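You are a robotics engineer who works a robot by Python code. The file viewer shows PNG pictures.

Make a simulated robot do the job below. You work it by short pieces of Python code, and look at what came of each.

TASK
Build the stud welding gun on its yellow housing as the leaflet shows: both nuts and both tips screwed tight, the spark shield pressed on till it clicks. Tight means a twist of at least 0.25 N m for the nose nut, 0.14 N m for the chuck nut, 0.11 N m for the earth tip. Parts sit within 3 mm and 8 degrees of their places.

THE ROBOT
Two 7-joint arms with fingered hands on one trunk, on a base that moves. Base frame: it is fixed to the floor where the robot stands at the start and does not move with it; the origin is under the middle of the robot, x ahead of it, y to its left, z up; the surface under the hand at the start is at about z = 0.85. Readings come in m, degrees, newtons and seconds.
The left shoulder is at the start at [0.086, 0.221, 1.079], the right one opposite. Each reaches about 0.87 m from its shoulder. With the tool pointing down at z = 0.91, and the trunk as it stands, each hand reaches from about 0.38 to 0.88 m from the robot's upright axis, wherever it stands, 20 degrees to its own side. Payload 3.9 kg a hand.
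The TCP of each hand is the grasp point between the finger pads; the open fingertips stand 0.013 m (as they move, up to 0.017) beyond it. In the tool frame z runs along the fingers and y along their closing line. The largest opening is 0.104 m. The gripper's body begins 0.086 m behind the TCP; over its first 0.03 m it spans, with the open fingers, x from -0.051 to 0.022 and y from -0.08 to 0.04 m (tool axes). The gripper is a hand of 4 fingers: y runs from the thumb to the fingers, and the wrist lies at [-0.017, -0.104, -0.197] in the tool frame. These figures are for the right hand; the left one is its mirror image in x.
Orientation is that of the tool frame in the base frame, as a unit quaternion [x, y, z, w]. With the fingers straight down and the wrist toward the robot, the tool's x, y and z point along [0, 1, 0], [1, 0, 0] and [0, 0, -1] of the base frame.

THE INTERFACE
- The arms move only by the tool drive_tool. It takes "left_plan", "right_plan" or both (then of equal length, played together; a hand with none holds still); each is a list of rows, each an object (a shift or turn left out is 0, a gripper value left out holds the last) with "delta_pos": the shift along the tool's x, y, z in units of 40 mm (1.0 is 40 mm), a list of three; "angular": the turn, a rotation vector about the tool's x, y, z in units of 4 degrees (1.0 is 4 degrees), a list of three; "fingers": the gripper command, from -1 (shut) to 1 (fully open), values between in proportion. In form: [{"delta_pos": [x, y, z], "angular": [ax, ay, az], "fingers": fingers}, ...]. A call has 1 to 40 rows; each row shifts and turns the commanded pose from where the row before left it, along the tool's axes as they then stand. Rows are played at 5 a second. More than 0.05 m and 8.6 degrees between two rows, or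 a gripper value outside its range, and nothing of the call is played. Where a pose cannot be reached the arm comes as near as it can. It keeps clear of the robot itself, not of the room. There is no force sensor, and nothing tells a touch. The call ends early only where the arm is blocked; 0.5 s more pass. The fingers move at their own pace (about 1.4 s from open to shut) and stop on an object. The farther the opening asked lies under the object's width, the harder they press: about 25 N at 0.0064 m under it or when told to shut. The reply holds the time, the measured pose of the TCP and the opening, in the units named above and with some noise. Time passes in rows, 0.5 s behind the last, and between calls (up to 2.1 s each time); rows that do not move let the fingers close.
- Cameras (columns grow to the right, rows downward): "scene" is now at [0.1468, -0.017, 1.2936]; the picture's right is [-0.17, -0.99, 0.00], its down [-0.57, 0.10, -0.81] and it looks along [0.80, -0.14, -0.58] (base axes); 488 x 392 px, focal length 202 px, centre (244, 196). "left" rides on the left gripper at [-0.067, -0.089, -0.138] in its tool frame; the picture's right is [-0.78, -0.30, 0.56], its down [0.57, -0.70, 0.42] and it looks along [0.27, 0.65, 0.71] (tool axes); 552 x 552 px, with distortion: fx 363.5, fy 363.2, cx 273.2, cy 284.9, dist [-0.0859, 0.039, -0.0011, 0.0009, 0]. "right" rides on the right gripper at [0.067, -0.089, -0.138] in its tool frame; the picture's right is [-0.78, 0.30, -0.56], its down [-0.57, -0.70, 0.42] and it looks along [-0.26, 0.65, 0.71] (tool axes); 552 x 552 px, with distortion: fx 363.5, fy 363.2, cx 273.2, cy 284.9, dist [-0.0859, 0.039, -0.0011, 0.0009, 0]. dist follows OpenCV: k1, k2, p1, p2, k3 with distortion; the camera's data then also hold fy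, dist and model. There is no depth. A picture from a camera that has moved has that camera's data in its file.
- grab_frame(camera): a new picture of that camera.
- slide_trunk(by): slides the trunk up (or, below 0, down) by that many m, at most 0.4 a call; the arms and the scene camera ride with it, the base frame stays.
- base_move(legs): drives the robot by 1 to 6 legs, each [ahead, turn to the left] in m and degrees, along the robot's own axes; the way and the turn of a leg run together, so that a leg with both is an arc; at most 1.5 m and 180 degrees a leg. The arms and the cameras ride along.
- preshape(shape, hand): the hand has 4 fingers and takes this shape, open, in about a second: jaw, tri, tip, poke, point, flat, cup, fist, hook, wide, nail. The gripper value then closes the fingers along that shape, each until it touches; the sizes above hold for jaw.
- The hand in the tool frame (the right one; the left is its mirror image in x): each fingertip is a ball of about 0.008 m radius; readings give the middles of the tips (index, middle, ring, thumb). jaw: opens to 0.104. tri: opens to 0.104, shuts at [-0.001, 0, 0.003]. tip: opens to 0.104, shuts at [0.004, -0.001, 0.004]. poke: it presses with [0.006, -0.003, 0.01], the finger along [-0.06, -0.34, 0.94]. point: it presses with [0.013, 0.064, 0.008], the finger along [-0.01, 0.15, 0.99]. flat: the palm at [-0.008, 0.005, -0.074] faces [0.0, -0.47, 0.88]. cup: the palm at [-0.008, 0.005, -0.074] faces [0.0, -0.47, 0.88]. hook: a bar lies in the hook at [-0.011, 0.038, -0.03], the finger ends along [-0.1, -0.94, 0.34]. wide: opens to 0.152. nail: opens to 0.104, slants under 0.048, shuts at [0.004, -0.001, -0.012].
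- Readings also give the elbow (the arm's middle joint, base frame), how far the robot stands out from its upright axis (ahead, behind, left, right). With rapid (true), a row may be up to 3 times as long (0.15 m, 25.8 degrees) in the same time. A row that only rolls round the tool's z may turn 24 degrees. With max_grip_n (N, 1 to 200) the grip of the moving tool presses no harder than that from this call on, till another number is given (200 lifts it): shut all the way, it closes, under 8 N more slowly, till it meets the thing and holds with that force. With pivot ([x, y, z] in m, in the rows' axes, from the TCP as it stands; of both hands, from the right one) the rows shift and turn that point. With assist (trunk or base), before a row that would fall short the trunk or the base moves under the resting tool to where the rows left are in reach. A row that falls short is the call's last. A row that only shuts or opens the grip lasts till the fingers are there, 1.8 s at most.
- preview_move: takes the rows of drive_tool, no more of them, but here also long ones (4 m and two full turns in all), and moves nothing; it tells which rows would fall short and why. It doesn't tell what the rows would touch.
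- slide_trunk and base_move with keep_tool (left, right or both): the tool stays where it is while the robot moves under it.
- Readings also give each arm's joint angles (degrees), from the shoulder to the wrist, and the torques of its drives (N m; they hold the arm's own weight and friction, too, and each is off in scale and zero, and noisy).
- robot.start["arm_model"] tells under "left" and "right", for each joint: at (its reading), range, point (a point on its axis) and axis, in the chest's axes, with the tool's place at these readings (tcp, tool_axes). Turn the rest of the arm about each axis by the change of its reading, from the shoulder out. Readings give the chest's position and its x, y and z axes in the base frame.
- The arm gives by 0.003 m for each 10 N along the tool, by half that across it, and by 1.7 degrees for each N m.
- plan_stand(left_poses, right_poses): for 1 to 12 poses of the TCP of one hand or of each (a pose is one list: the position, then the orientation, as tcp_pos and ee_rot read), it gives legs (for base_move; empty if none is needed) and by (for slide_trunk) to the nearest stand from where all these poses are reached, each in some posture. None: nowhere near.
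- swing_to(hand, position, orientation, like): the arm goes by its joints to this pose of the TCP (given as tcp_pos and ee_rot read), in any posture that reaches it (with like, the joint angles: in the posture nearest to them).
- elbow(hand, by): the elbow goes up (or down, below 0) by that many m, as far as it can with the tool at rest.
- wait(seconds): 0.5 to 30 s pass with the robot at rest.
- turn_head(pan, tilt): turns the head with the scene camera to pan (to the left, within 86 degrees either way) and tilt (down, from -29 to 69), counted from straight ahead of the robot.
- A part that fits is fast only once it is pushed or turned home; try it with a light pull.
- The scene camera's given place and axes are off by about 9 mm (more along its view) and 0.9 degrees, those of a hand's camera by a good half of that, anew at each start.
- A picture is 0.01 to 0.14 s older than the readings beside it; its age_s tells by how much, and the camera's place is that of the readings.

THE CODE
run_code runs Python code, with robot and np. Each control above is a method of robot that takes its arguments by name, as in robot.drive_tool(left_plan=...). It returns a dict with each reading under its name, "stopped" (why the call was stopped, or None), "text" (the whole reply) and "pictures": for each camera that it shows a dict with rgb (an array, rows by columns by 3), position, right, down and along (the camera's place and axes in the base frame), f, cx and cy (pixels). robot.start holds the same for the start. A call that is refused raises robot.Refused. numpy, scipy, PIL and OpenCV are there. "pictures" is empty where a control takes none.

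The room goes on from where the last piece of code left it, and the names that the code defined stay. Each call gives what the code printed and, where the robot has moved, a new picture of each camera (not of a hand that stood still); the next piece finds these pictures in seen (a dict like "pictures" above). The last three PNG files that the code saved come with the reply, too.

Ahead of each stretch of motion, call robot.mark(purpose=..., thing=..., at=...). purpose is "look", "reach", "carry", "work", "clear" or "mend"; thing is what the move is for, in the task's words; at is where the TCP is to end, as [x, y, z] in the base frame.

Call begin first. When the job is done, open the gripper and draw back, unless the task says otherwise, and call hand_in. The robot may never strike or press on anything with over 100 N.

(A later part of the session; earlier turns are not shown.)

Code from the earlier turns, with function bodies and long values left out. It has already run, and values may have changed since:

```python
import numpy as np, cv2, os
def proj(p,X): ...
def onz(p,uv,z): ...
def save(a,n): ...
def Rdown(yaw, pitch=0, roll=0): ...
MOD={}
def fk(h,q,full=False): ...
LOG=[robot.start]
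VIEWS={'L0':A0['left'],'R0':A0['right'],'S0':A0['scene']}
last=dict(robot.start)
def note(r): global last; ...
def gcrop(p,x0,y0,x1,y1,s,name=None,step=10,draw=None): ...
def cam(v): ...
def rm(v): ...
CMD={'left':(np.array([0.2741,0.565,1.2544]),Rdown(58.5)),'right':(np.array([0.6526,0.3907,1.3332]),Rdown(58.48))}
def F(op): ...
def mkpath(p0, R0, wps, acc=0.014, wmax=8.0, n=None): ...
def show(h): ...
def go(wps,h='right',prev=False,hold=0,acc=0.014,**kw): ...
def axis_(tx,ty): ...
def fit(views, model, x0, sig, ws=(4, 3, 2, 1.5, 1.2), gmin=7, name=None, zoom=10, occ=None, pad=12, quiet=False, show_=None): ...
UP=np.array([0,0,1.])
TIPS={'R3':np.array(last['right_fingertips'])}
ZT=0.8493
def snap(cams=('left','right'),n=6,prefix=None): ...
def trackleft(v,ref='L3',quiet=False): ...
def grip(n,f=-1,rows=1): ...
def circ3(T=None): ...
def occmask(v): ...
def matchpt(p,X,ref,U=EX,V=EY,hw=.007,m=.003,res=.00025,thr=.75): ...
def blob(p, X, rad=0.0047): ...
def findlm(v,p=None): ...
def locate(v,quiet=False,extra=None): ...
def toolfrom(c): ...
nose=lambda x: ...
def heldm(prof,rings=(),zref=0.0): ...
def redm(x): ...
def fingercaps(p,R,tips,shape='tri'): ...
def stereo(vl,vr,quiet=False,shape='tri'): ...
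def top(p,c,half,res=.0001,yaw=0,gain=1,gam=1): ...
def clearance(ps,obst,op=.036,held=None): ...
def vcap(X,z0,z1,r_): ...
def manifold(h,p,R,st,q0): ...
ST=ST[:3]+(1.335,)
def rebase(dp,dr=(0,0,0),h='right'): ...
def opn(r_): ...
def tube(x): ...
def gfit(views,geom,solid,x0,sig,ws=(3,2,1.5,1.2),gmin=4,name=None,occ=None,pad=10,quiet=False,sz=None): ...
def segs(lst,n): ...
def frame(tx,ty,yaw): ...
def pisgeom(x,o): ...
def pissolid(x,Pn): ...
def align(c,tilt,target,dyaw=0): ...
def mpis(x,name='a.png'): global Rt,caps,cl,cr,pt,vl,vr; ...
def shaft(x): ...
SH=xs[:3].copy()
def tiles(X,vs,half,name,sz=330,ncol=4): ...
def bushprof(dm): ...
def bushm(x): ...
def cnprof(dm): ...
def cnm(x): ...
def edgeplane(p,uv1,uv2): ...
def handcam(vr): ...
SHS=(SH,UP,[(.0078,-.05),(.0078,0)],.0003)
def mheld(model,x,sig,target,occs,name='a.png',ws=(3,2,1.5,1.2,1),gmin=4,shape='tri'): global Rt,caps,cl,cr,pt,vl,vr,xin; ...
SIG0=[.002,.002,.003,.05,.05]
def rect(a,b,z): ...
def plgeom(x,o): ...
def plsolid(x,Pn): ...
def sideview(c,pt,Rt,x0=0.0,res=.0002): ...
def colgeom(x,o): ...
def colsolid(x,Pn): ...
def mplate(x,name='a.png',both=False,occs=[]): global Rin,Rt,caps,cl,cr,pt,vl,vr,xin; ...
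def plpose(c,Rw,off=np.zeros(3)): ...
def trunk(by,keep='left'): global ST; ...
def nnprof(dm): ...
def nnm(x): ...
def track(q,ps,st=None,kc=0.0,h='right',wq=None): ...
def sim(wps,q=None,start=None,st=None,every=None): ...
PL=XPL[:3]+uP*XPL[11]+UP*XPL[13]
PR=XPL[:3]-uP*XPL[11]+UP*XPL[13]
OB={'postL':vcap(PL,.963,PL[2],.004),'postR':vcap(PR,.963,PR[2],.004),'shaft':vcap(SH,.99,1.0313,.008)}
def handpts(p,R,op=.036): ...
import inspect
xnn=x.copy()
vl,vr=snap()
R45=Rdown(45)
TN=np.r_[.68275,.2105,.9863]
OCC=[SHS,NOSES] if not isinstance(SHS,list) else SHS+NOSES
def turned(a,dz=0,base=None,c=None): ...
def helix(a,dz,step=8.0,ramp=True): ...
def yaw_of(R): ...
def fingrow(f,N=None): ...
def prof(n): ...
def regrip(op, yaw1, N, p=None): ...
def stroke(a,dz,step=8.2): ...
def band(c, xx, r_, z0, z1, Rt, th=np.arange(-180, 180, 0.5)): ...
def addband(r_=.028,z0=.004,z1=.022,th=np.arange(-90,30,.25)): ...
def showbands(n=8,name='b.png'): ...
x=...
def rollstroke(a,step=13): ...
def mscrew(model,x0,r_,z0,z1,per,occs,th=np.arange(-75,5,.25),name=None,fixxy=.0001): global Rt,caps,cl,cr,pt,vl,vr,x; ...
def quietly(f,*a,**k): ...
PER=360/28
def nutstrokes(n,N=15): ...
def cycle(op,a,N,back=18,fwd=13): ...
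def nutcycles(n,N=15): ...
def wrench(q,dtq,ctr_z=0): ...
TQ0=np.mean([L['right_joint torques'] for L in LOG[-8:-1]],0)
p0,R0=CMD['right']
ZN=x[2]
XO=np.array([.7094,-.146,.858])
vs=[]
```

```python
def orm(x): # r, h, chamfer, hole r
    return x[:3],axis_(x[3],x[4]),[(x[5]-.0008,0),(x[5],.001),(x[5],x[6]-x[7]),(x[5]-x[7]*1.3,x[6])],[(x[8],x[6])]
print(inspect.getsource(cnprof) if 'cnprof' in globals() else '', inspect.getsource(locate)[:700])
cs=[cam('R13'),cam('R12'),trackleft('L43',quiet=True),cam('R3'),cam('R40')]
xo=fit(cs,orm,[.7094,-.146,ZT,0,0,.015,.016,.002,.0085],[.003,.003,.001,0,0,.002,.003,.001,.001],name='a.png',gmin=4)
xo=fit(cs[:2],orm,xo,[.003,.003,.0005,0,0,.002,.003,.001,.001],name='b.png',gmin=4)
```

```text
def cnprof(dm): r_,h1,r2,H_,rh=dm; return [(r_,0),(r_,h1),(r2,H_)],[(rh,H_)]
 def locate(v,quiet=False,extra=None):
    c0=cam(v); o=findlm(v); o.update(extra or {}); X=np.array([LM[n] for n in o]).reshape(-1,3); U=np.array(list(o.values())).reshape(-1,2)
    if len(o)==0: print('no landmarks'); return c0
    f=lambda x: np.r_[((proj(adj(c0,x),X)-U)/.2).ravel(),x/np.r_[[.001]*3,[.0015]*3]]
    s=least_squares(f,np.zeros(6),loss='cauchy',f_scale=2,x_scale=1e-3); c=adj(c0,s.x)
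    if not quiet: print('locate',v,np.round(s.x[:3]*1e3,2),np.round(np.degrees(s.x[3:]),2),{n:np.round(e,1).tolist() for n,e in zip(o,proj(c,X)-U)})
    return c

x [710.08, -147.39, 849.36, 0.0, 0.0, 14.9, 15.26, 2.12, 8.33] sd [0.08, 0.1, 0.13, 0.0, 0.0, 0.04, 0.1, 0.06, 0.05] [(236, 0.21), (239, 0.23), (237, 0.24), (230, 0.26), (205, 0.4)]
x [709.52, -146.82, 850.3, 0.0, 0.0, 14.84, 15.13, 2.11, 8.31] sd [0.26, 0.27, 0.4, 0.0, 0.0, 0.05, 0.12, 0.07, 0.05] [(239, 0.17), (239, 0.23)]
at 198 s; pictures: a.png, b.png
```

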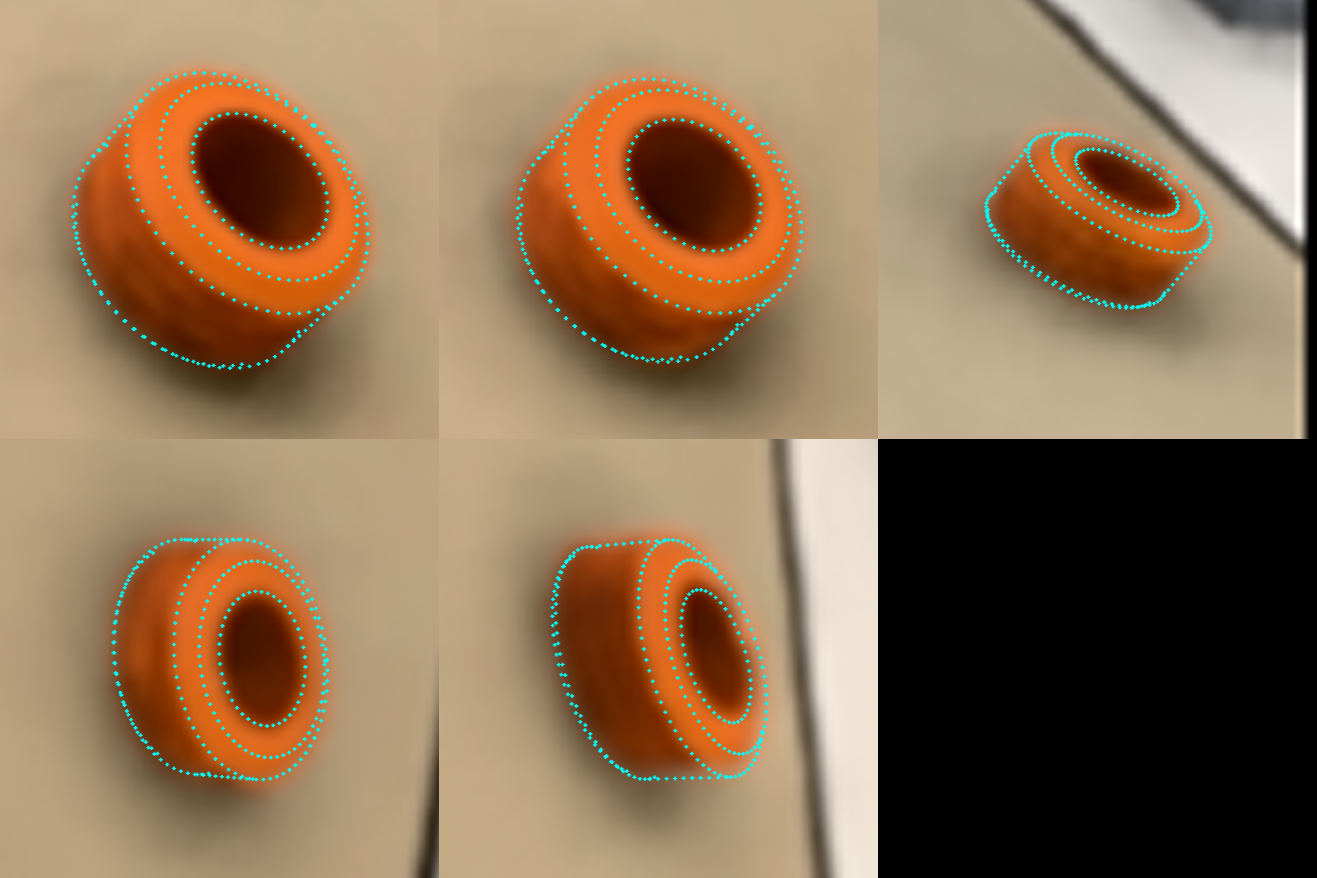

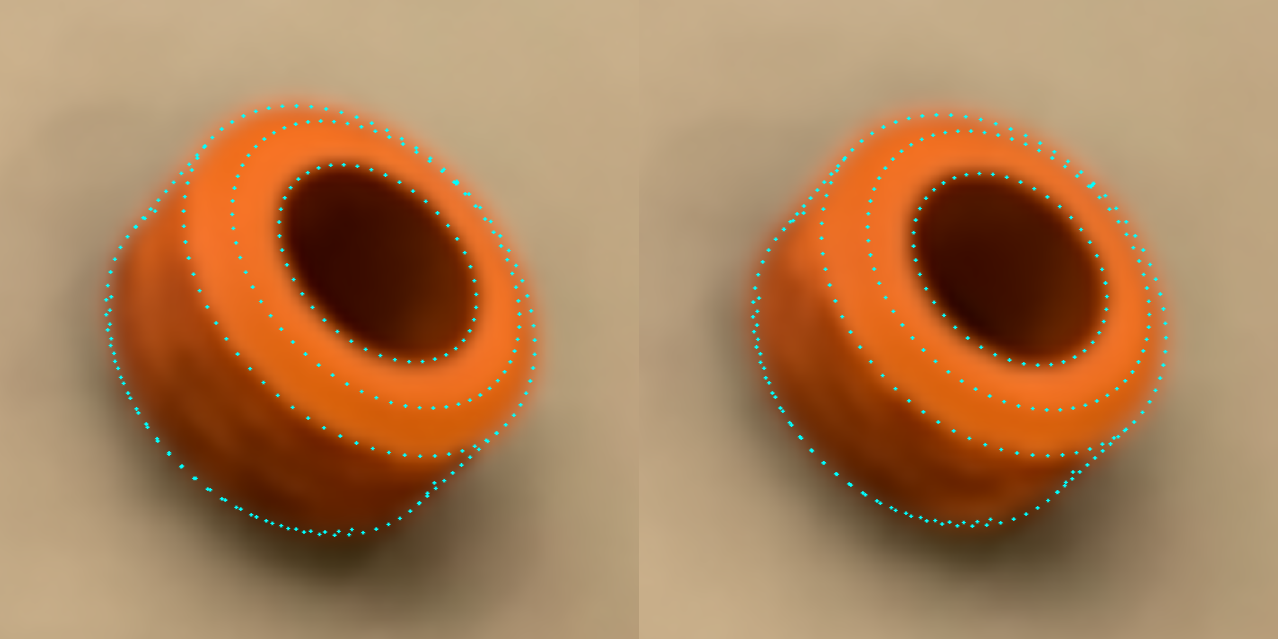

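```python
xo[:3]=[.7098,-.1471,ZT+.0003]
print(ST,last['chest position'])
p0,R0=CMD['right']
for dz in (0,.037):
  for yw in (-50,-35,-20):
    Ro=Rdown(yw); pg=np.r_[xo[:2],ZT+.014]
    st=ST[:3]+(ST[3]+dz,)
    w1=[dict(p=np.r_[p0[:2],1.09],R=Rdown(-25),r=.02),dict(p=[.74,.06,1.08],R=Rdown((yw-25)/2),r=.06),dict(p=pg+[0,0,.06],R=Ro),dict(p=pg,R=Ro)]
    print(dz,yw,end=' '); q,s=sim(w1,st=st)
    w2=[dict(p=pg+[0,0,.07],R=Ro,r=.04),dict(p=[.76,.12,1.09],R=Rdown(5),r=.06),dict(p=np.r_[TN[:2],1.09],R=R45,r=.02),dict(p=np.r_[TN[:2],1.015],R=R45)]
    print('      ',end=''); sim(w2,q,s,st=st)
```

```text
(0.1627, 0.0332, 58.48, 1.2967) [0.1639, 0.0344, 1.2951]
0 -50 end q [   9  115  -77  120 -137   51  -22] least margin 5 j6 at 9/48 max err 0.0000 min|q6| 49
      end q [  19  118  -41  130 -122   37 -109] least margin 5 j2 at 20/48 max err 0.0000 min|q6| 33
0 -35 end q [  12  116  -83  123 -152   48  -22] least margin 5 j6 at 9/48 max err 0.0000 min|q6| 45
      end q [  17  118  -39  130 -121   37 -108] least margin 4 j2 at 20/48 max err 0.0000 min|q6| 32
0 -20 end q [  82  136 -147  122 -163   43  -54] least margin 0 j3 at 43/48 max err 0.0089 min|q6| 40
      end q [  58  116  -79  131 -124   40 -112] least margin 0 j3 at 0/48 max err 0.0082 min|q6| 40
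0.037 -50 end q [   4  107  -73  114 -140   53  -20] least margin 8 j6 at 9/48 max err 0.0000 min|q6| 51
      end q [  13  111  -38  128 -130   39 -105] least margin 11 j4 at 17/48 max err 0.0000 min|q6| 34
0.037 -35 end q [   4  109  -76  118 -155   50  -20] least margin 8 j6 at 9/48 max err 0.0000 min|q6| 47
      end q [  12  111  -36  128 -130   39 -105] least margin 9 j5 at 0/48 max err 0.0000 min|q6| 33
0.037 -20 end q [ -64   33   29  116 -163   51 -108] least margin 0 j1 at 45/48 max err 0.0289 min|q6| 44
      end q [ -26   69   14  126 -134   61 -140] least margin 1 j1 at 7/48 max err 0.0010 min|q6| 51
at 198 s; pictures: none, as the robot has not moved
```

```python
print(np.degrees(MOD['right']['rng']).round(), last['trunk travel left (down, up)'])
```

```text
[[ -66.  170.]
 [ -23.  147.]
 [-147.  147.]
 [   2.  144.]
 [-164.  164.]
 [-115.  115.]
 [-172.  172.]] [-0.75, 0.19]
at 198 s; pictures: none, as the robot has not moved
```

```python
q0=np.radians([12,100,-36,122,-130,60,-80])
POSES={'orange-50':(np.r_[xo[:2],.864],-50),'orange-35':(np.r_[xo[:2],.864],-35),'chuck':([.9217,-.163,.895],-35),'cnut':([1.0496,-.0716,.864],-30),
'ax45hi':(np.r_[TN[:2],1.12],45),'ax45':(np.r_[TN[:2],1.04],45),'ax-25':(np.r_[TN[:2],1.04],-25),'shield':([.8418,.277,.90],10),
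'PR45':(np.r_[PR[:2],1.07],45),'PR20':(np.r_[PR[:2],1.07],20),'PR-25':(np.r_[PR[:2],1.07],-25),'PRlo':(np.r_[PR[:2],.98],0),'PL45':(np.r_[PL[:2],1.07],45),'PL-25':(np.r_[PL[:2],1.07],-25),'ring1':([.759,-.043,.872],-20)}
for n,(p,yw) in POSES.items():
    out=[]
    for z in (1.2967,1.335,1.37,1.41):
        M=manifold('right',np.array(p),Rdown(yw),ST[:3]+(z,),q0)
        out.append(int(max([m[2].min() for m in M])) if M else None)
    print(n,out)
```

```text
orange-50 [26, 25, 21, 21]
orange-35 [14, 11, 8, 5]
chuck [37, 45, 49, 51]
cnut [33, 23, None, None]
ax45hi [12, 12, 14, 16]
ax45 [14, 16, 19, 21]
ax-25 [22, 24, 27, 31]
shield [38, 36, 35, 34]
PR45 [5, 6, 8, 10]
PR20 [3, 4, 7, 11]
PR-25 [12, 12, 14, 17]
PRlo [9, 12, 15, 17]
PL45 [22, 23, 24, 26]
PL-25 [27, 29, 30, 32]
ring1 [21, 15, 10, 7]
at 198 s; pictures: none, as the robot has not moved
```

```python
p0,R0=CMD['right']; Ro=Rdown(-52); pgo=np.r_[xo[:2],ZT+.0135]-Ro@[-.0008,0,0]
robot.mark(purpose='clear',thing='nose nut',at=[float(p0[0]),float(p0[1]),1.09])
w1=[dict(p=p0+[0,0,.03],R=Rdown(-22),v=.02,r=.01),dict(p=np.r_[p0[:2],1.105],R=Rdown(-20),v=.035,r=.025),dict(p=[.735,.07,1.085],R=Rdown(-35),r=.05,f=F(.044)),dict(p=pgo+[0,0,.075],R=Ro,r=.03),dict(p=pgo+[0,0,.035],R=Ro,v=.025)]
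sim(w1+[dict(p=pgo,R=Ro)]); print(clearance(mkpath(p0,R0,w1,n=80)[0],OB,.058))
fingrow(F(.058))
robot.mark(purpose='reach',thing='orange ring',at=pgo.tolist())
r=go(w1)
vl,vr=snap(); cr,pt,Rt,caps=handcam(vr)
x=fit([cr],orm,xo,[.003,.003,.0003,0,0,0,0,0,0],occ=[([],caps)],name='a.png',gmin=4)
```

```text
end q [  11  115  -79  119 -135   52  -22] least margin 6 j6 at 0/72 max err 0.0000 min|q6| 49
{'postL': np.float64(36.4), 'postR': np.float64(8.4), 'shaft': np.float64(11.9)}
right t 203.5 tcp [ 0.7092 -0.1465  0.8988] off mm [-1.2  0.1  1. ] rot [-0.22 -0.07 -0.08] open 0.0439 q [10.1, 122.2, -76.4, 123.8, -131.2, 50.4, -23.9] trunk 1.297
   tips [[9.5, 29.7, 3.9], [-10.7, 30.4, 3.7], [-29.8, -6.7, -53.9], [-0.2, -30.4, 3.4]] tq [2.42, 13.3, 2.38, -1.05, 0.0, 0.74, 0.09]
cam-cmd [-1.6 -2.2  0.5] read-cmd [-1.2  0.1  1. ]
x [710.54, -145.57, 849.84, 0.0, 0.0, 14.84, 15.13, 2.11, 8.31] sd [0.04, 0.15, 0.24, 0.0, 0.0, 0.0, 0.0, 0.0, 0.0] [(191, 0.19)]
at 203 s; pictures: scene, right, a.png
```

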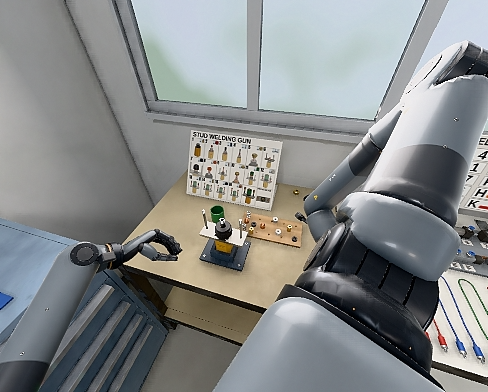

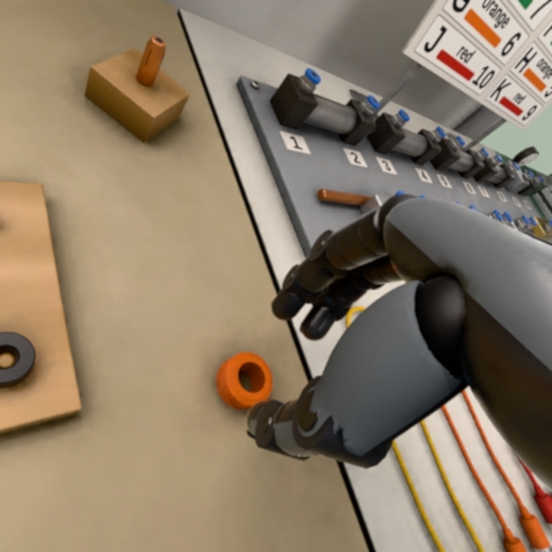

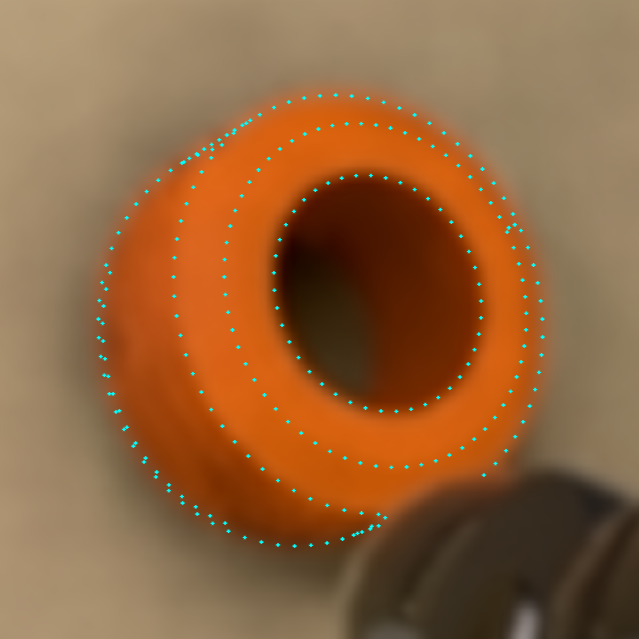

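```python
for uv in [(255,228),(289,322),(340,470),(366,545)]:
    print(np.round(onz(cr,np.array(uv,float),ZT),4))
c=trackleft('L43',quiet=True); 
for uv in [(500,255),(530,280),(550,298)]: print(np.round(onz(c,np.array(uv,float),ZT),4))
pgo=np.r_[x[:2],ZT+.0135]-Ro@[-.0008,0,0]
print([np.round(pgo+Ro@t,3) for t in np.array(last['right_fingertips'])])
save(gcrop(c,470,220,552,320,8),'a.png')
```

```text
[ 0.808  -0.2157  0.8493]
[ 0.7323 -0.2032  0.8493]
[ 0.6343 -0.1851  0.8493]
[ 0.5912 -0.1772  0.8493]
[ 0.8086 -0.1955  0.8493]
[ 0.741  -0.1948  0.8493]
[ 0.6984 -0.191   0.8493]
[array([ 0.737, -0.163,  0.859]), array([ 0.721, -0.176,  0.859]), array([ 0.684, -0.158,  0.917]), array([ 0.692, -0.121,  0.859])]
at 203 s; pictures: a.png
```

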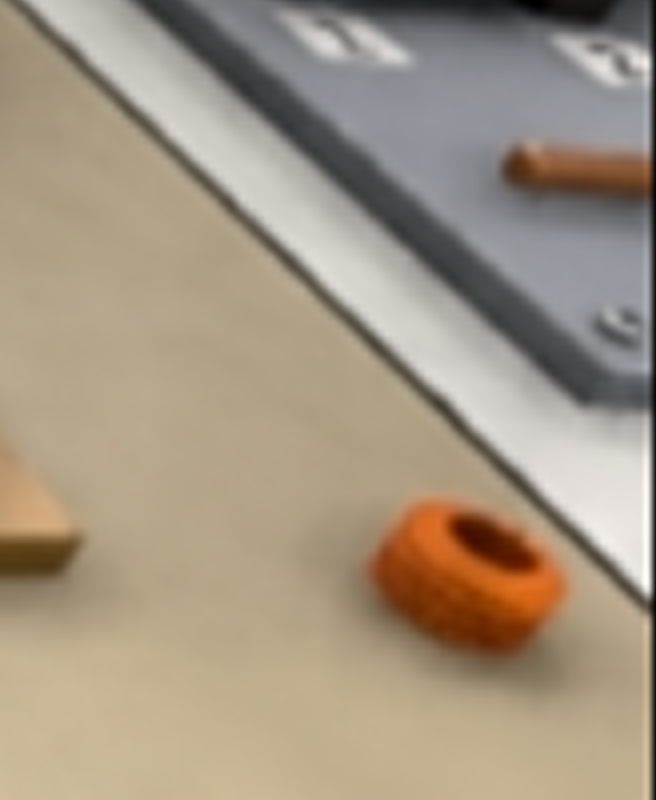

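```python
r=go([dict(p=pgo+[0,0,.018],R=Ro,v=.015,r=.008),dict(p=pgo,R=Ro,v=.012)])
grip(10); print(circ3())
vl,vr=snap(); cr,pt,Rt,caps=handcam(vr)
x=fit([cr],orm,x,[.003,.003,.0003,0,0,0,0,0,0],occ=[([],caps)],name='a.png',gmin=4)
xin=Rt.T@(x[:3]-pt); print('xin',xin*1e3)
SHT=np.r_[.6827,.2107,1.0313]
ph=np.r_[SHT[:2]+[.0012,.0002]-(R45@xin)[:2],SHT[2]+.0045+xin[2]-.001]
w2=[dict(p=pgo+[0,0,.09],R=Ro,v=.035,r=.05),dict(p=[.755,.10,1.095],R=Rdown(0),r=.05),dict(p=np.r_[ph[:2],1.095],R=R45,r=.025),dict(p=ph,R=R45,v=.015)]
sim(w2+[dict(p=ph-[0,0,.035],R=R45)]); print(clearance(mkpath(*CMD['right'],w2,n=80)[0],OB,.026,held=(.014,.015)))
```

```text
right t 204.7 tcp [ 0.7104 -0.1444  0.8634] off mm [-0.8  0.7  0.6] rot [-0.07 -0.15 -0.08] open 0.0439 q [9.3, 114.4, -76.4, 119.2, -134.8, 52.6, -21.2] trunk 1.297
   tips [[9.5, 29.7, 3.9], [-10.7, 30.4, 3.7], [-29.8, -6.7, -53.9], [-0.2, -30.4, 3.4]] tq [2.17, 12.9, 2.18, -0.55, -0.01, 0.71, 0.1]
right t 206.4 tcp [ 0.7101 -0.1444  0.8635] off mm [-1.1  0.7  0.7] rot [-0.07 -0.15 -0.08] open 0.0228 q [9.3, 114.5, -76.4, 119.2, -134.8, 52.6, -21.2] trunk 1.297
   tips [[7.7, 16.8, 4.2], [-11.2, 16.6, 3.5], [-30.0, -7.1, -59.0], [-0.1, -21.3, 2.2]] tq [2.38, 12.82, 2.37, -0.95, 0.06, 0.63, 0.07]
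(array([-0.00156109, -0.00115246,  0.0033    ]), np.float64(0.02020045392544664))
cam-cmd [-1.8 -1.5  1.4] read-cmd [-1.1  0.7  0.7]
x [710.44, -146.6, 850.27, 0.0, 0.0, 14.84, 15.13, 2.11, 8.31] sd [0.05, 0.22, 0.26, 0.0, 0.0, 0.0, 0.0, 0.0, 0.0] [(137, 0.24)]
xin [-1.5020684   0.69455767 13.23298136]
end q [  20  117  -41  130 -122   37 -108] least margin 2 j2 at 23/60 max err 0.0000 min|q6| 33
{'postL': np.float64(21.6), 'postR': np.float64(25.5), 'shaft': np.float64(-3.9)}
at 206 s; pictures: scene, right, a.png
```

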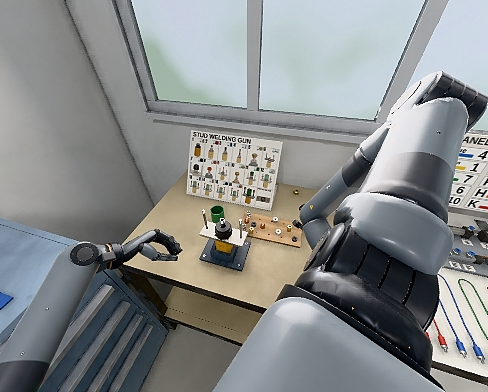

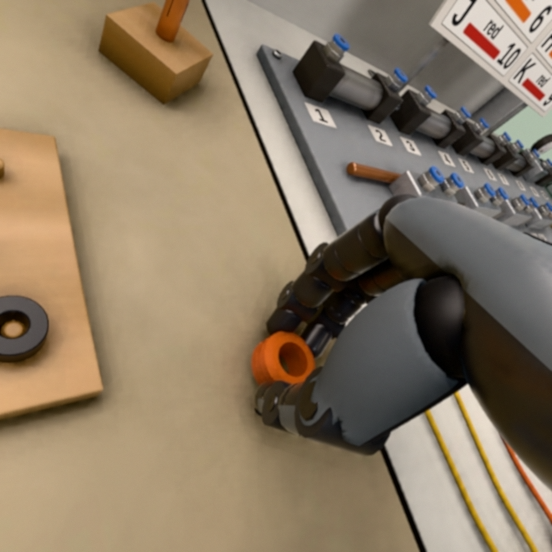

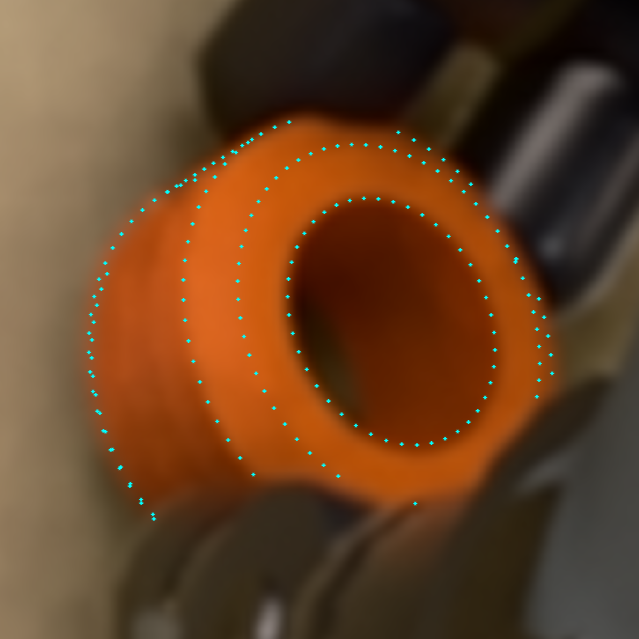

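```python
w2=[dict(p=pgo+[.005,0,.05],R=Ro,v=.03,r=.03),dict(p=[.785,.09,1.085],R=Rdown(0),r=.06),dict(p=np.r_[ph[:2]+[.005,0],1.095],R=R45,r=.03),dict(p=ph,R=R45,v=.015)]
sim(w2+[dict(p=ph-[0,0,.035],R=R45)]); cc=clearance(mkpath(*CMD['right'],w2,n=80)[0],OB,.026,held=(.014,.015)); print(cc)
assert min(cc['postL'],cc['postR'])>15
robot.mark(purpose='carry',thing='orange ring',at=[float(ph[0]),float(ph[1]),1.014])
r=go(w2)
NNS=[(np.r_[TN[:2],ZN],UP,nnprof(xnn[5:10])[0],.0004)]
OCC=([SHS] if not isinstance(SHS,list) else SHS)+NNS
x=mheld(orm,x,SIG0+[0]*4,SHT,OCC)
```

```text
end q [  21  117  -42  130 -122   37 -109] least margin 6 j2 at 25/60 max err 0.0000 min|q6| 33
{'postL': np.float64(21.6), 'postR': np.float64(25.5), 'shaft': np.float64(-3.9)}
right t 210.6 tcp [0.6814 0.2136 1.0473] off mm [-0.9  2.1 -0.7] rot [0.   0.   0.08] open 0.0227 q [24.4, 123.1, -42.2, 131.5, -113.3, 35.8, -113.2] trunk 1.297
   tips [[7.7, 16.8, 4.2], [-11.2, 16.6, 3.5], [-30.1, -5.2, -63.4], [-0.1, -21.3, 2.2]] tq [7.17, 9.82, 6.29, -2.67, 0.3, -0.24, 0.08]
tool-cmd [-0.92  0.28 -0.38] [ 0.1  -0.17 -0.01]
x [682.63, 211.2, 1035.0, -11.58, -9.64, 14.84, 15.13, 2.11, 8.31] sd [0.08, 0.08, 0.07, 5.17, 5.51, 0.0, 0.0, 0.0, 0.0] [(195, 0.34), (159, 0.31)]
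bottom [-0.07  0.5   3.7 ] tilt [-0.66 -0.55] in tool [-1.23  0.42 12.65]
at 211 s; pictures: scene, right, a.png
```

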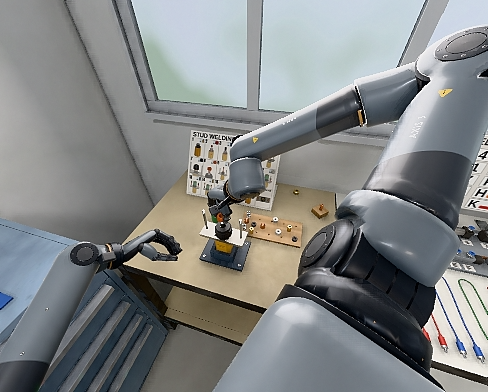

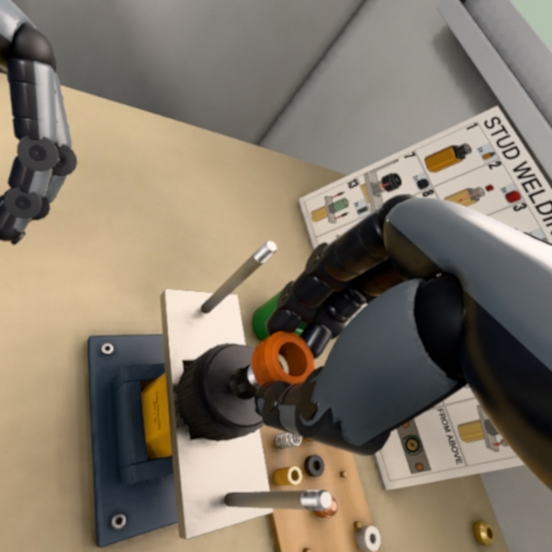

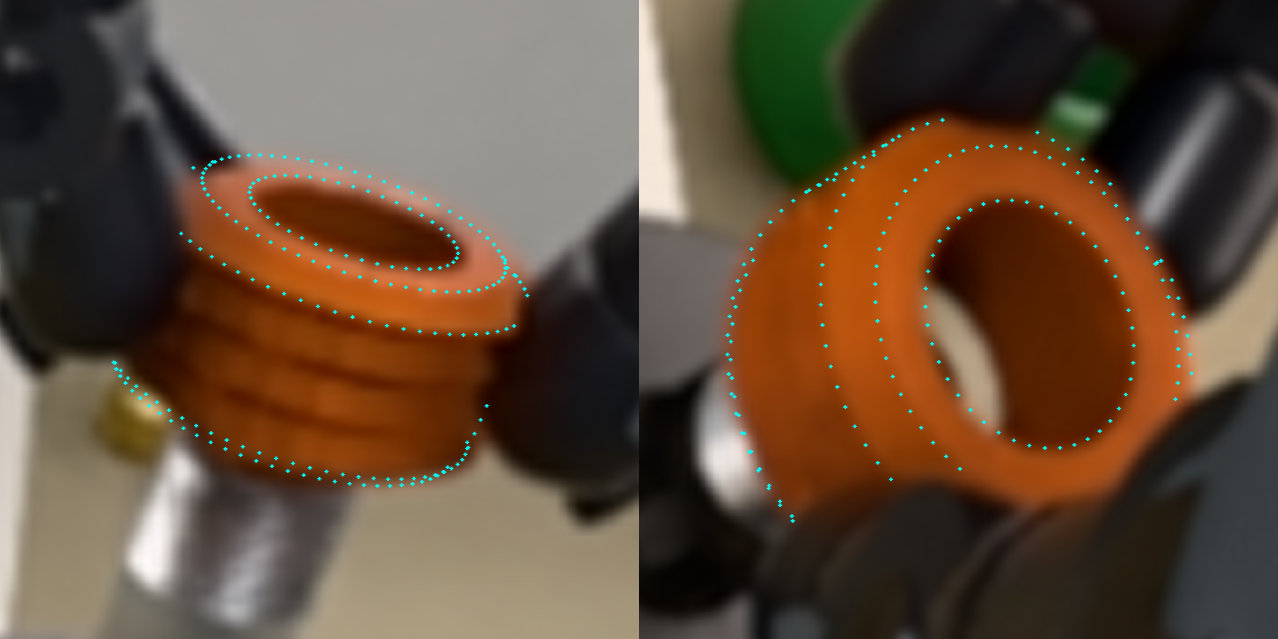

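```python
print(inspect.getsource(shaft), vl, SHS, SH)
def shm(x): return x[:3],UP,[(x[3],-.011),(x[3],-.0006),(x[3]-.0006,0)],[(x[4],0)]
c1=trackleft('L75',quiet=True); c2=locate('R47',quiet=True); c3=locate('R46',quiet=True)
oc=lambda v,c: ([],fingercaps(*toolfrom(c),TIPS[v],'tri'))
xs=fit([c1,c3,c2],shm,np.r_[SHT,.0078,.005],[.001,.001,.001,.0003,.0005],occ=[([],[]),oc('R46',c3),oc('R47',c2)],name='a.png',ws=(2,1.5,1.2,1))
xs1=fit([c1],shm,xs,[.001,.001,.0001,0,0],name='b.png',ws=(2,1.5,1.2,1))
```

```text
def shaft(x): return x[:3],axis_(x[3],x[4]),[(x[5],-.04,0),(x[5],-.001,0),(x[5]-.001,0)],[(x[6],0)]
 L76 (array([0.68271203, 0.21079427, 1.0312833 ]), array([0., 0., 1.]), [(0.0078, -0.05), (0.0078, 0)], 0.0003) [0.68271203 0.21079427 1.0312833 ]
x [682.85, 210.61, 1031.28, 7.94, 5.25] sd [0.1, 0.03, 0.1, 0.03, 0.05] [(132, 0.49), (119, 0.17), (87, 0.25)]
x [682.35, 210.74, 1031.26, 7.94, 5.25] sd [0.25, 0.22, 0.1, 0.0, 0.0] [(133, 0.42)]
at 211 s; pictures: a.png, b.png
```

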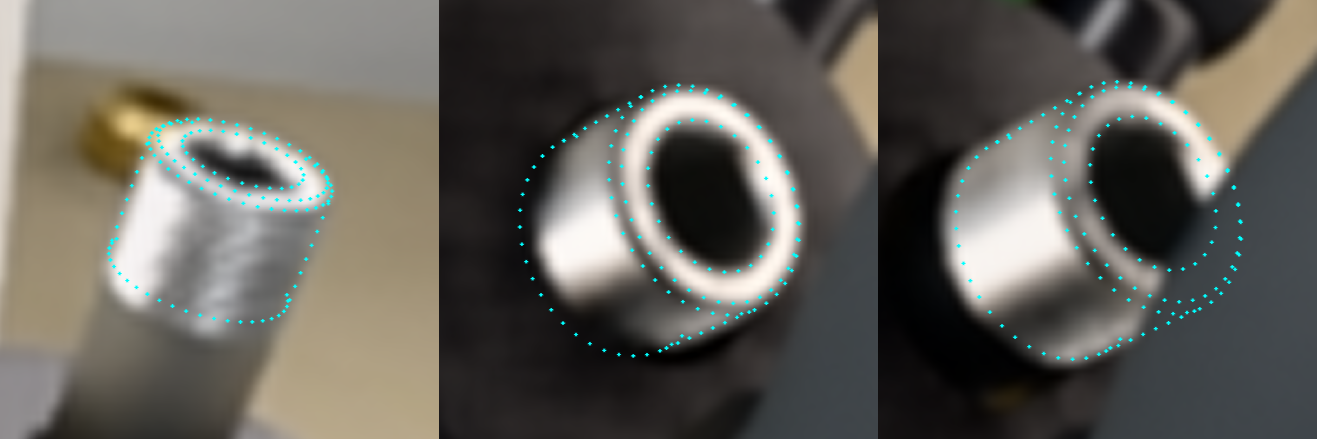

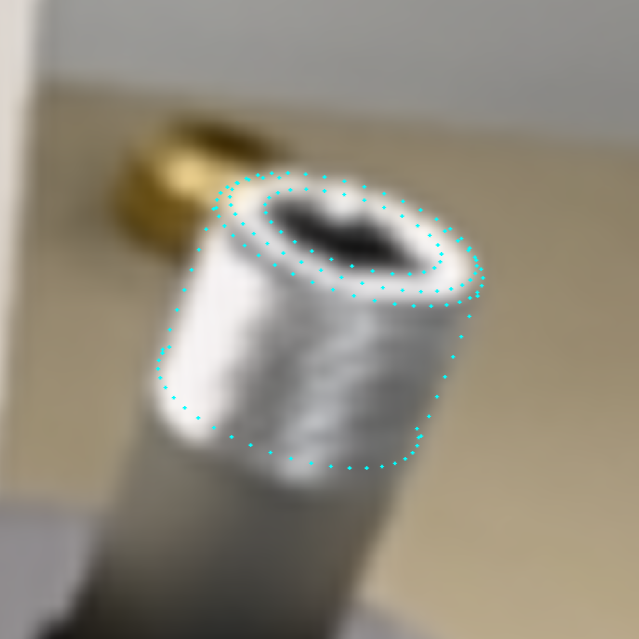

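```python
SHT=np.r_[.68265,.2107,1.0313]
p1,R1=align(x[:3],x[3:5]*.6,SHT+[0,0,.0008])
r=go([dict(p=p1,R=R1,v=.003)])
x=mheld(orm,x,SIG0+[0]*4,SHT,OCC)
```

```text
right t 211.2 tcp [0.6805 0.2123 1.0454] off mm [-2.   1.3  0.3] rot [-0.15 -0.07  0.18] open 0.0227 q [24.1, 122.3, -42.1, 131.0, -112.7, 36.3, -114.3] trunk 1.297
   tips [[7.7, 16.8, 4.2], [-11.2, 16.6, 3.5], [-30.1, -5.2, -63.4], [-0.1, -21.3, 2.2]] tq [6.54, 9.38, 6.85, -2.95, 0.23, -0.24, 0.09]
tool-cmd [-1.11 -0.09 -0.62] [-0.06 -0.13  0.01]
x [682.1, 210.12, 1032.14, 10.11, 10.51, 14.84, 15.13, 2.11, 8.31] sd [0.08, 0.07, 0.06, 4.5, 4.69, 0.0, 0.0, 0.0, 0.0] [(197, 0.23), (160, 0.29)]
bottom [-0.55 -0.58  0.84] tilt [0.58 0.6 ] in tool [-1.1   0.05 12.38]
at 211 s; pictures: scene, a.png
```

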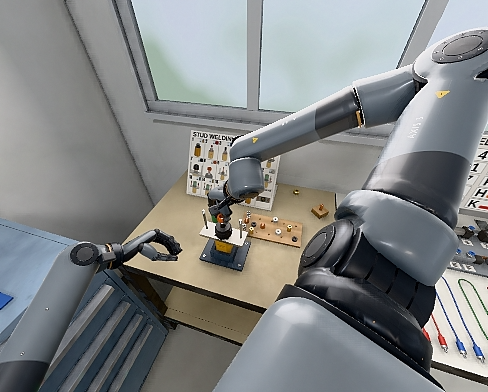

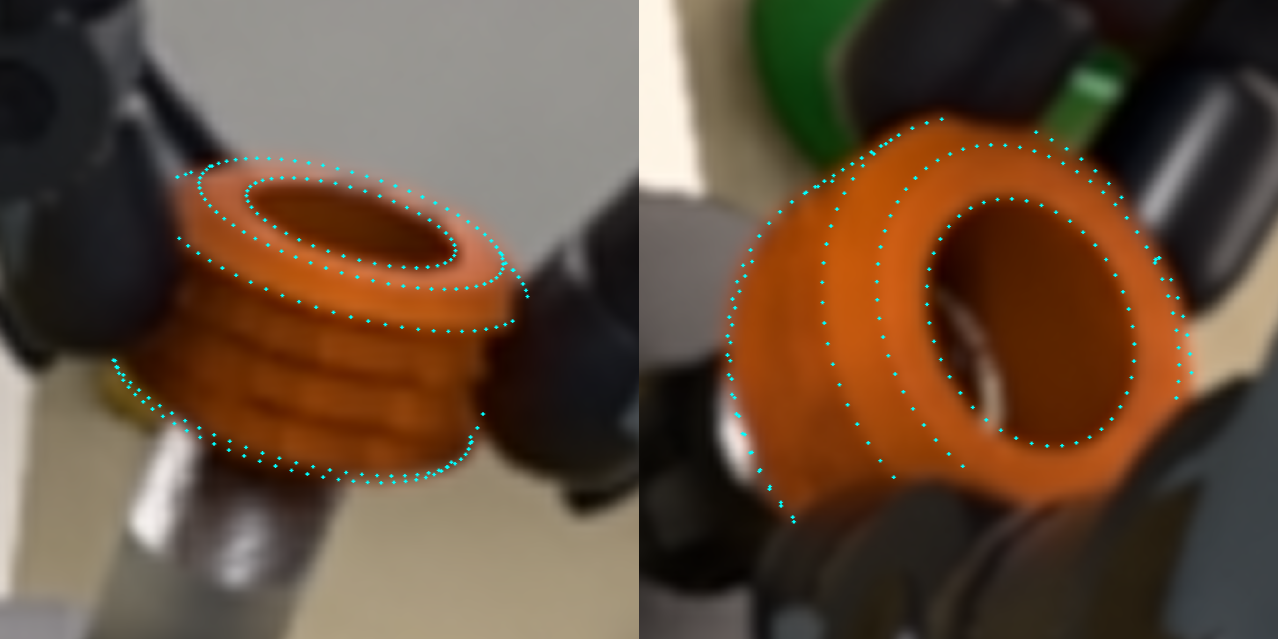

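```python
p,R=CMD['right']; p1=p+[.0004,.00035,-.0004]
r=go([dict(p=p1,R=R,v=.002,r=.0002),dict(p=p1-[0,0,.007],R=R,v=.003)])
x=mheld(orm,x,SIG0+[0]*4,SHT,OCC)
```

```text
right t 212.1 tcp [0.6806 0.213  1.0426] off mm [-2.3  1.6  4.9] rot [ 0.27 -0.25 -0.03] open 0.0232 q [23.9, 121.6, -42.2, 130.8, -114.2, 36.4, -113.3] trunk 1.2975
   tips [[8.2, 16.2, 2.7], [-11.2, 15.6, 3.6], [-30.1, -5.2, -63.4], [-0.1, -21.3, 2.2]] tq [3.29, 7.94, 3.55, -1.19, 0.34, 0.26, 0.03]
tool-cmd [-1.62  0.5   4.4 ] [ 0.21 -0.42  0.01]
x [682.37, 210.94, 1031.22, -73.18, -20.05, 14.84, 15.13, 2.11, 8.31] sd [0.09, 0.08, 0.07, 5.14, 5.31, 0.0, 0.0, 0.0, 0.0] [(193, 0.34), (161, 0.38)]
bottom [-0.28  0.24 -0.08] tilt [-4.19 -1.15] in tool [-1.46  0.14 10.91]
at 212 s; pictures: scene, a.png
```

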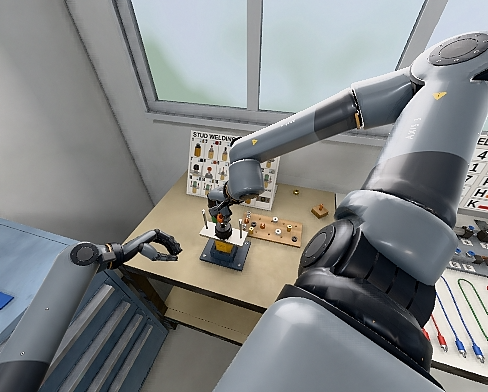

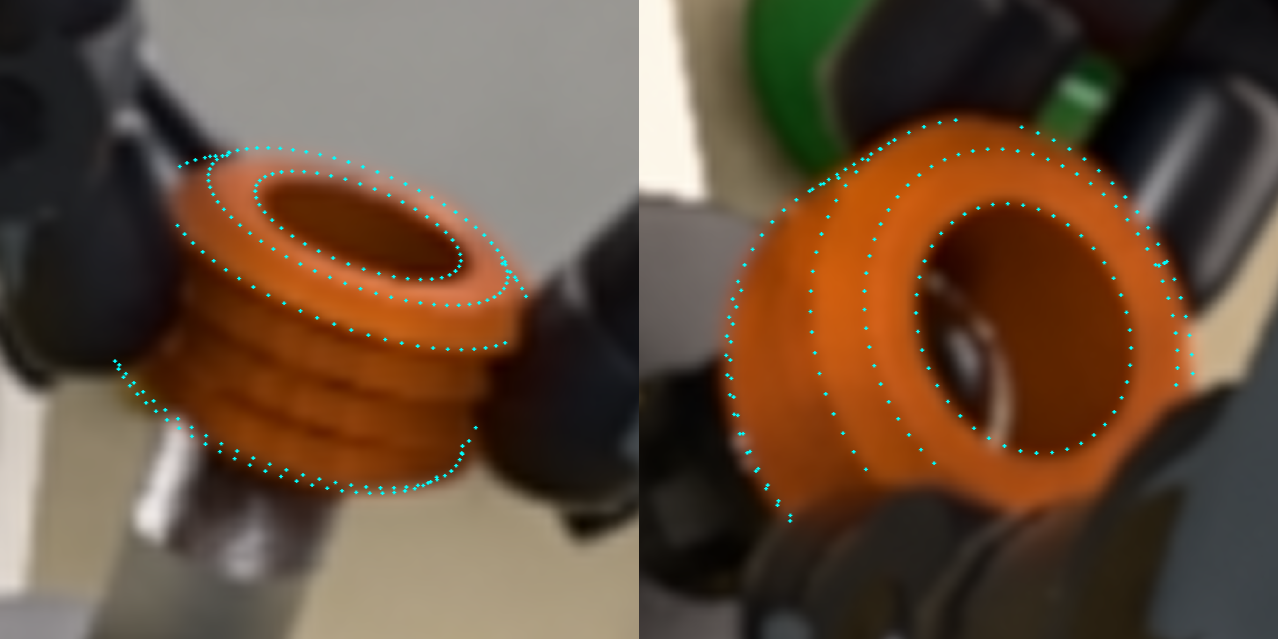

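```python
robot.mark(purpose='mend',thing='orange ring',at=(CMD['right'][0]+[.0006,0,.006]).tolist())
p,R=CMD['right']
r=go([dict(p=p+[0,0,.0048],R=R,v=.004,r=.0005),dict(p=p+[.0005,0,.0058],R=R,v=.002)])
x=mheld(orm,x,SIG0+[0]*4,SHT,OCC)
print('mid',np.round((x[:3]+axis_(*x[3:5])*.008-SHT)*1e3,2))
```

```text
right t 212.8 tcp [0.6811 0.2122 1.0444] off mm [-2.3  0.8  0.9] rot [-0.09 -0.22  0.08] open 0.0234 q [24.0, 122.1, -42.1, 130.9, -113.2, 36.4, -114.0] trunk 1.2976
   tips [[8.0, 16.6, 2.8], [-11.2, 15.6, 3.6], [-30.1, -5.2, -63.4], [-0.1, -21.3, 2.2]] tq [5.74, 8.53, 5.8, -2.65, 0.32, -0.19, -0.02]
tool-cmd [-1.73 -0.02  0.26] [ 0.01 -0.26  0.02]
x [682.51, 210.23, 1031.7, -25.65, -4.6, 14.84, 15.13, 2.11, 8.31] sd [0.09, 0.07, 0.07, 5.03, 5.13, 0.0, 0.0, 0.0, 0.0] [(197, 0.33), (159, 0.32)]
bottom [-0.14 -0.47  0.4 ] tilt [-1.47 -0.26] in tool [-1.4  -0.12 12.1 ]
mid [-0.35 -0.51  8.4 ]
at 213 s; pictures: scene, a.png
```

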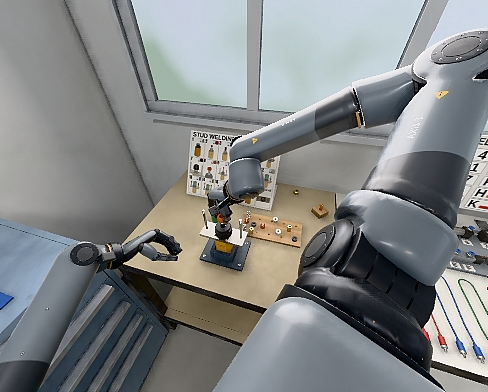

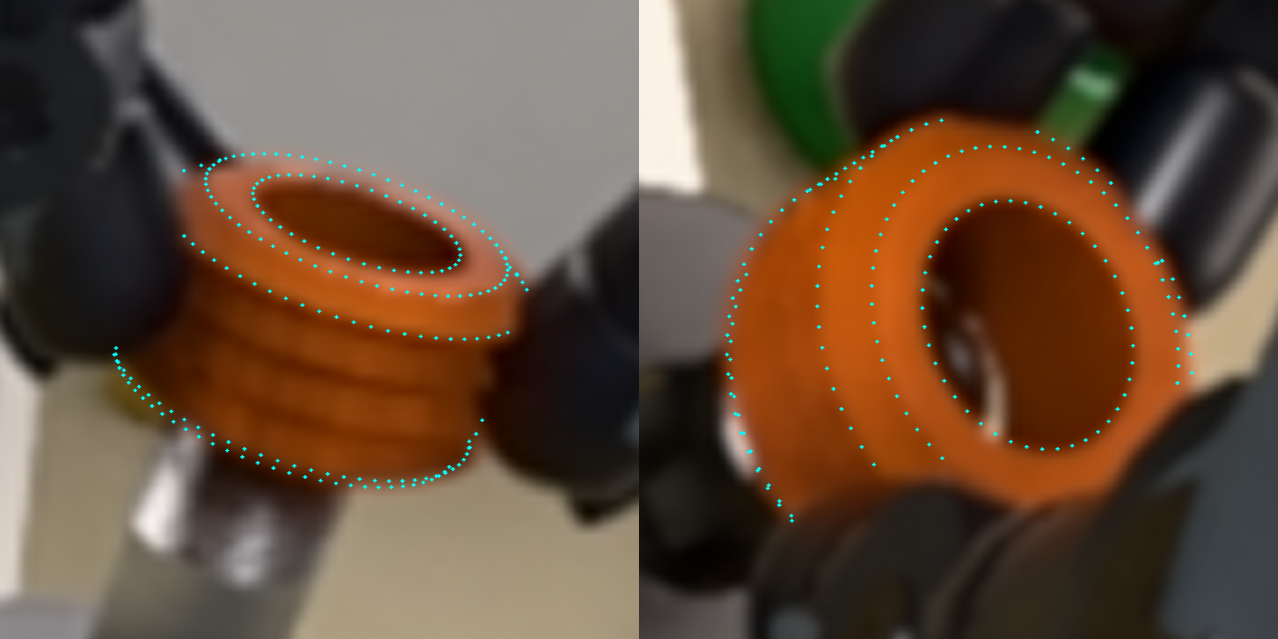

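```python
p,R=CMD['right']; p1=p+[.0006,.0007,0]
r=go([dict(p=p1,R=R,v=.002)])
x=mheld(orm,x,SIG0+[0]*4,SHT,OCC)
print('mid',np.round((x[:3]+axis_(*x[3:5])*.008-SHT)*1e3,2))
```

```text
right t 213.2 tcp [0.6809 0.2121 1.0445] off mm [-3.1  0.   1. ] rot [-0.09 -0.22  0.08] open 0.0234 q [24.0, 122.1, -42.1, 130.8, -113.0, 36.4, -114.1] trunk 1.2976
   tips [[8.0, 16.6, 2.8], [-11.2, 15.6, 3.6], [-30.1, -5.2, -63.4], [-0.1, -21.3, 2.2]] tq [6.64, 9.83, 6.11, -2.65, 0.35, -0.26, 0.04]
tool-cmd [-2.55 -0.69  0.3 ] [-0.02 -0.17  0.  ]
x [682.39, 210.3, 1031.69, -26.71, -4.95, 14.84, 15.13, 2.11, 8.31] sd [0.09, 0.08, 0.07, 5.14, 5.26, 0.0, 0.0, 0.0, 0.0] [(192, 0.3), (160, 0.35)]
bottom [-0.26 -0.4   0.39] tilt [-1.53 -0.28] in tool [-1.46 -0.   12.15]
mid [-0.47 -0.44  8.39]
at 213 s; pictures: scene, a.png
```

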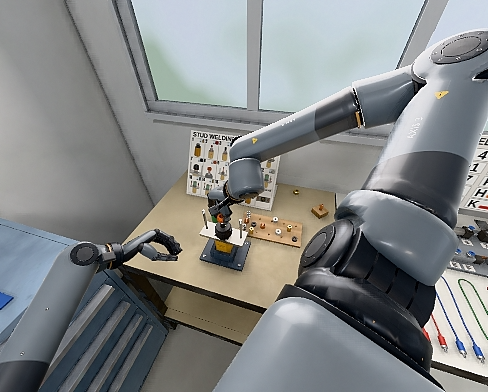

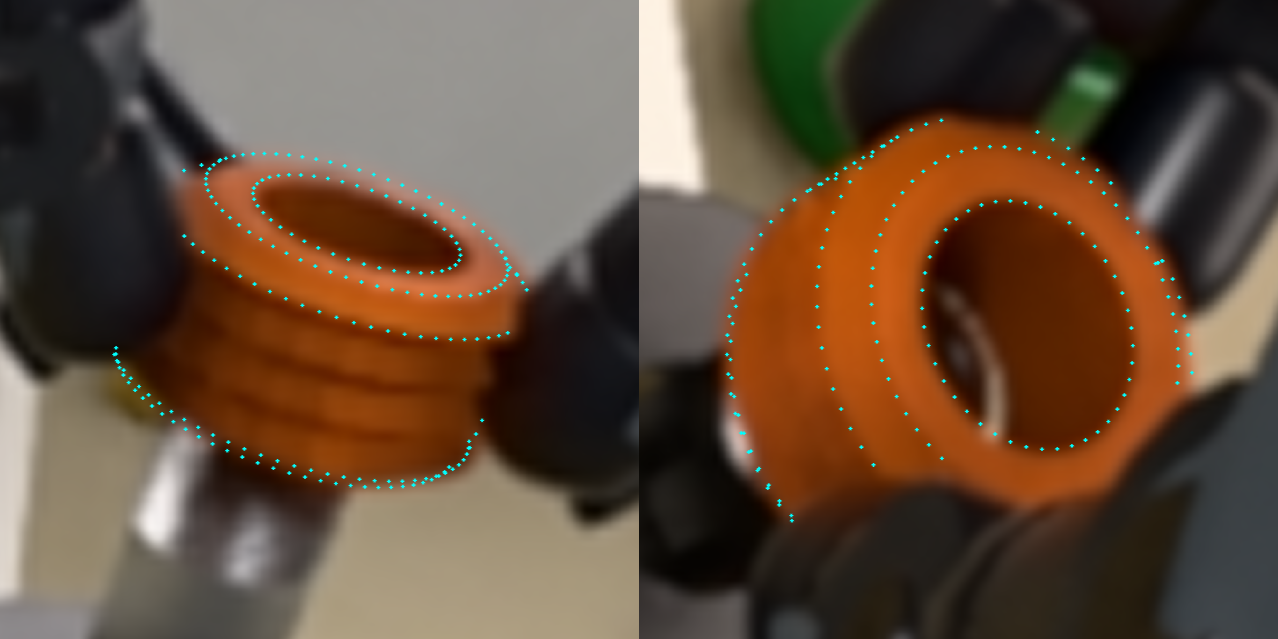

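```python
p,R=CMD['right']
r=go([dict(p=p+[.0002,.0001,-.003],R=R,v=.001)])
x=mheld(orm,x,SIG0+[0]*4,SHT,OCC)
print('mid',np.round((x[:3]+axis_(*x[3:5])*.008-SHT)*1e3,2))
```

```text
right t 214.4 tcp [0.6811 0.2145 1.0435] off mm [-3.1  2.3  3. ] rot [ 0.06 -0.16  0.08] open 0.023 q [23.9, 121.5, -42.0, 130.6, -113.7, 36.6, -113.8] trunk 1.2978
   tips [[7.8, 16.7, 3.3], [-11.2, 15.6, 3.6], [-30.1, -5.2, -63.4], [-0.1, -21.3, 2.2]] tq [4.54, 8.09, 4.79, -1.94, 0.32, 0.0, 0.08]
tool-cmd [-2.14  0.38  2.3 ] [ 0.02 -0.35 -0.01]
x [682.71, 211.39, 1031.76, -45.3, -10.49, 14.84, 15.13, 2.11, 8.31] sd [0.09, 0.07, 0.06, 4.55, 4.79, 0.0, 0.0, 0.0, 0.0] [(198, 0.21), (166, 0.35)]
bottom [0.06 0.69 0.46] tilt [-2.6 -0.6] in tool [-1.29 -0.3  11.08]
mid [-0.31  0.61  8.45]
at 214 s; pictures: scene, a.png
```

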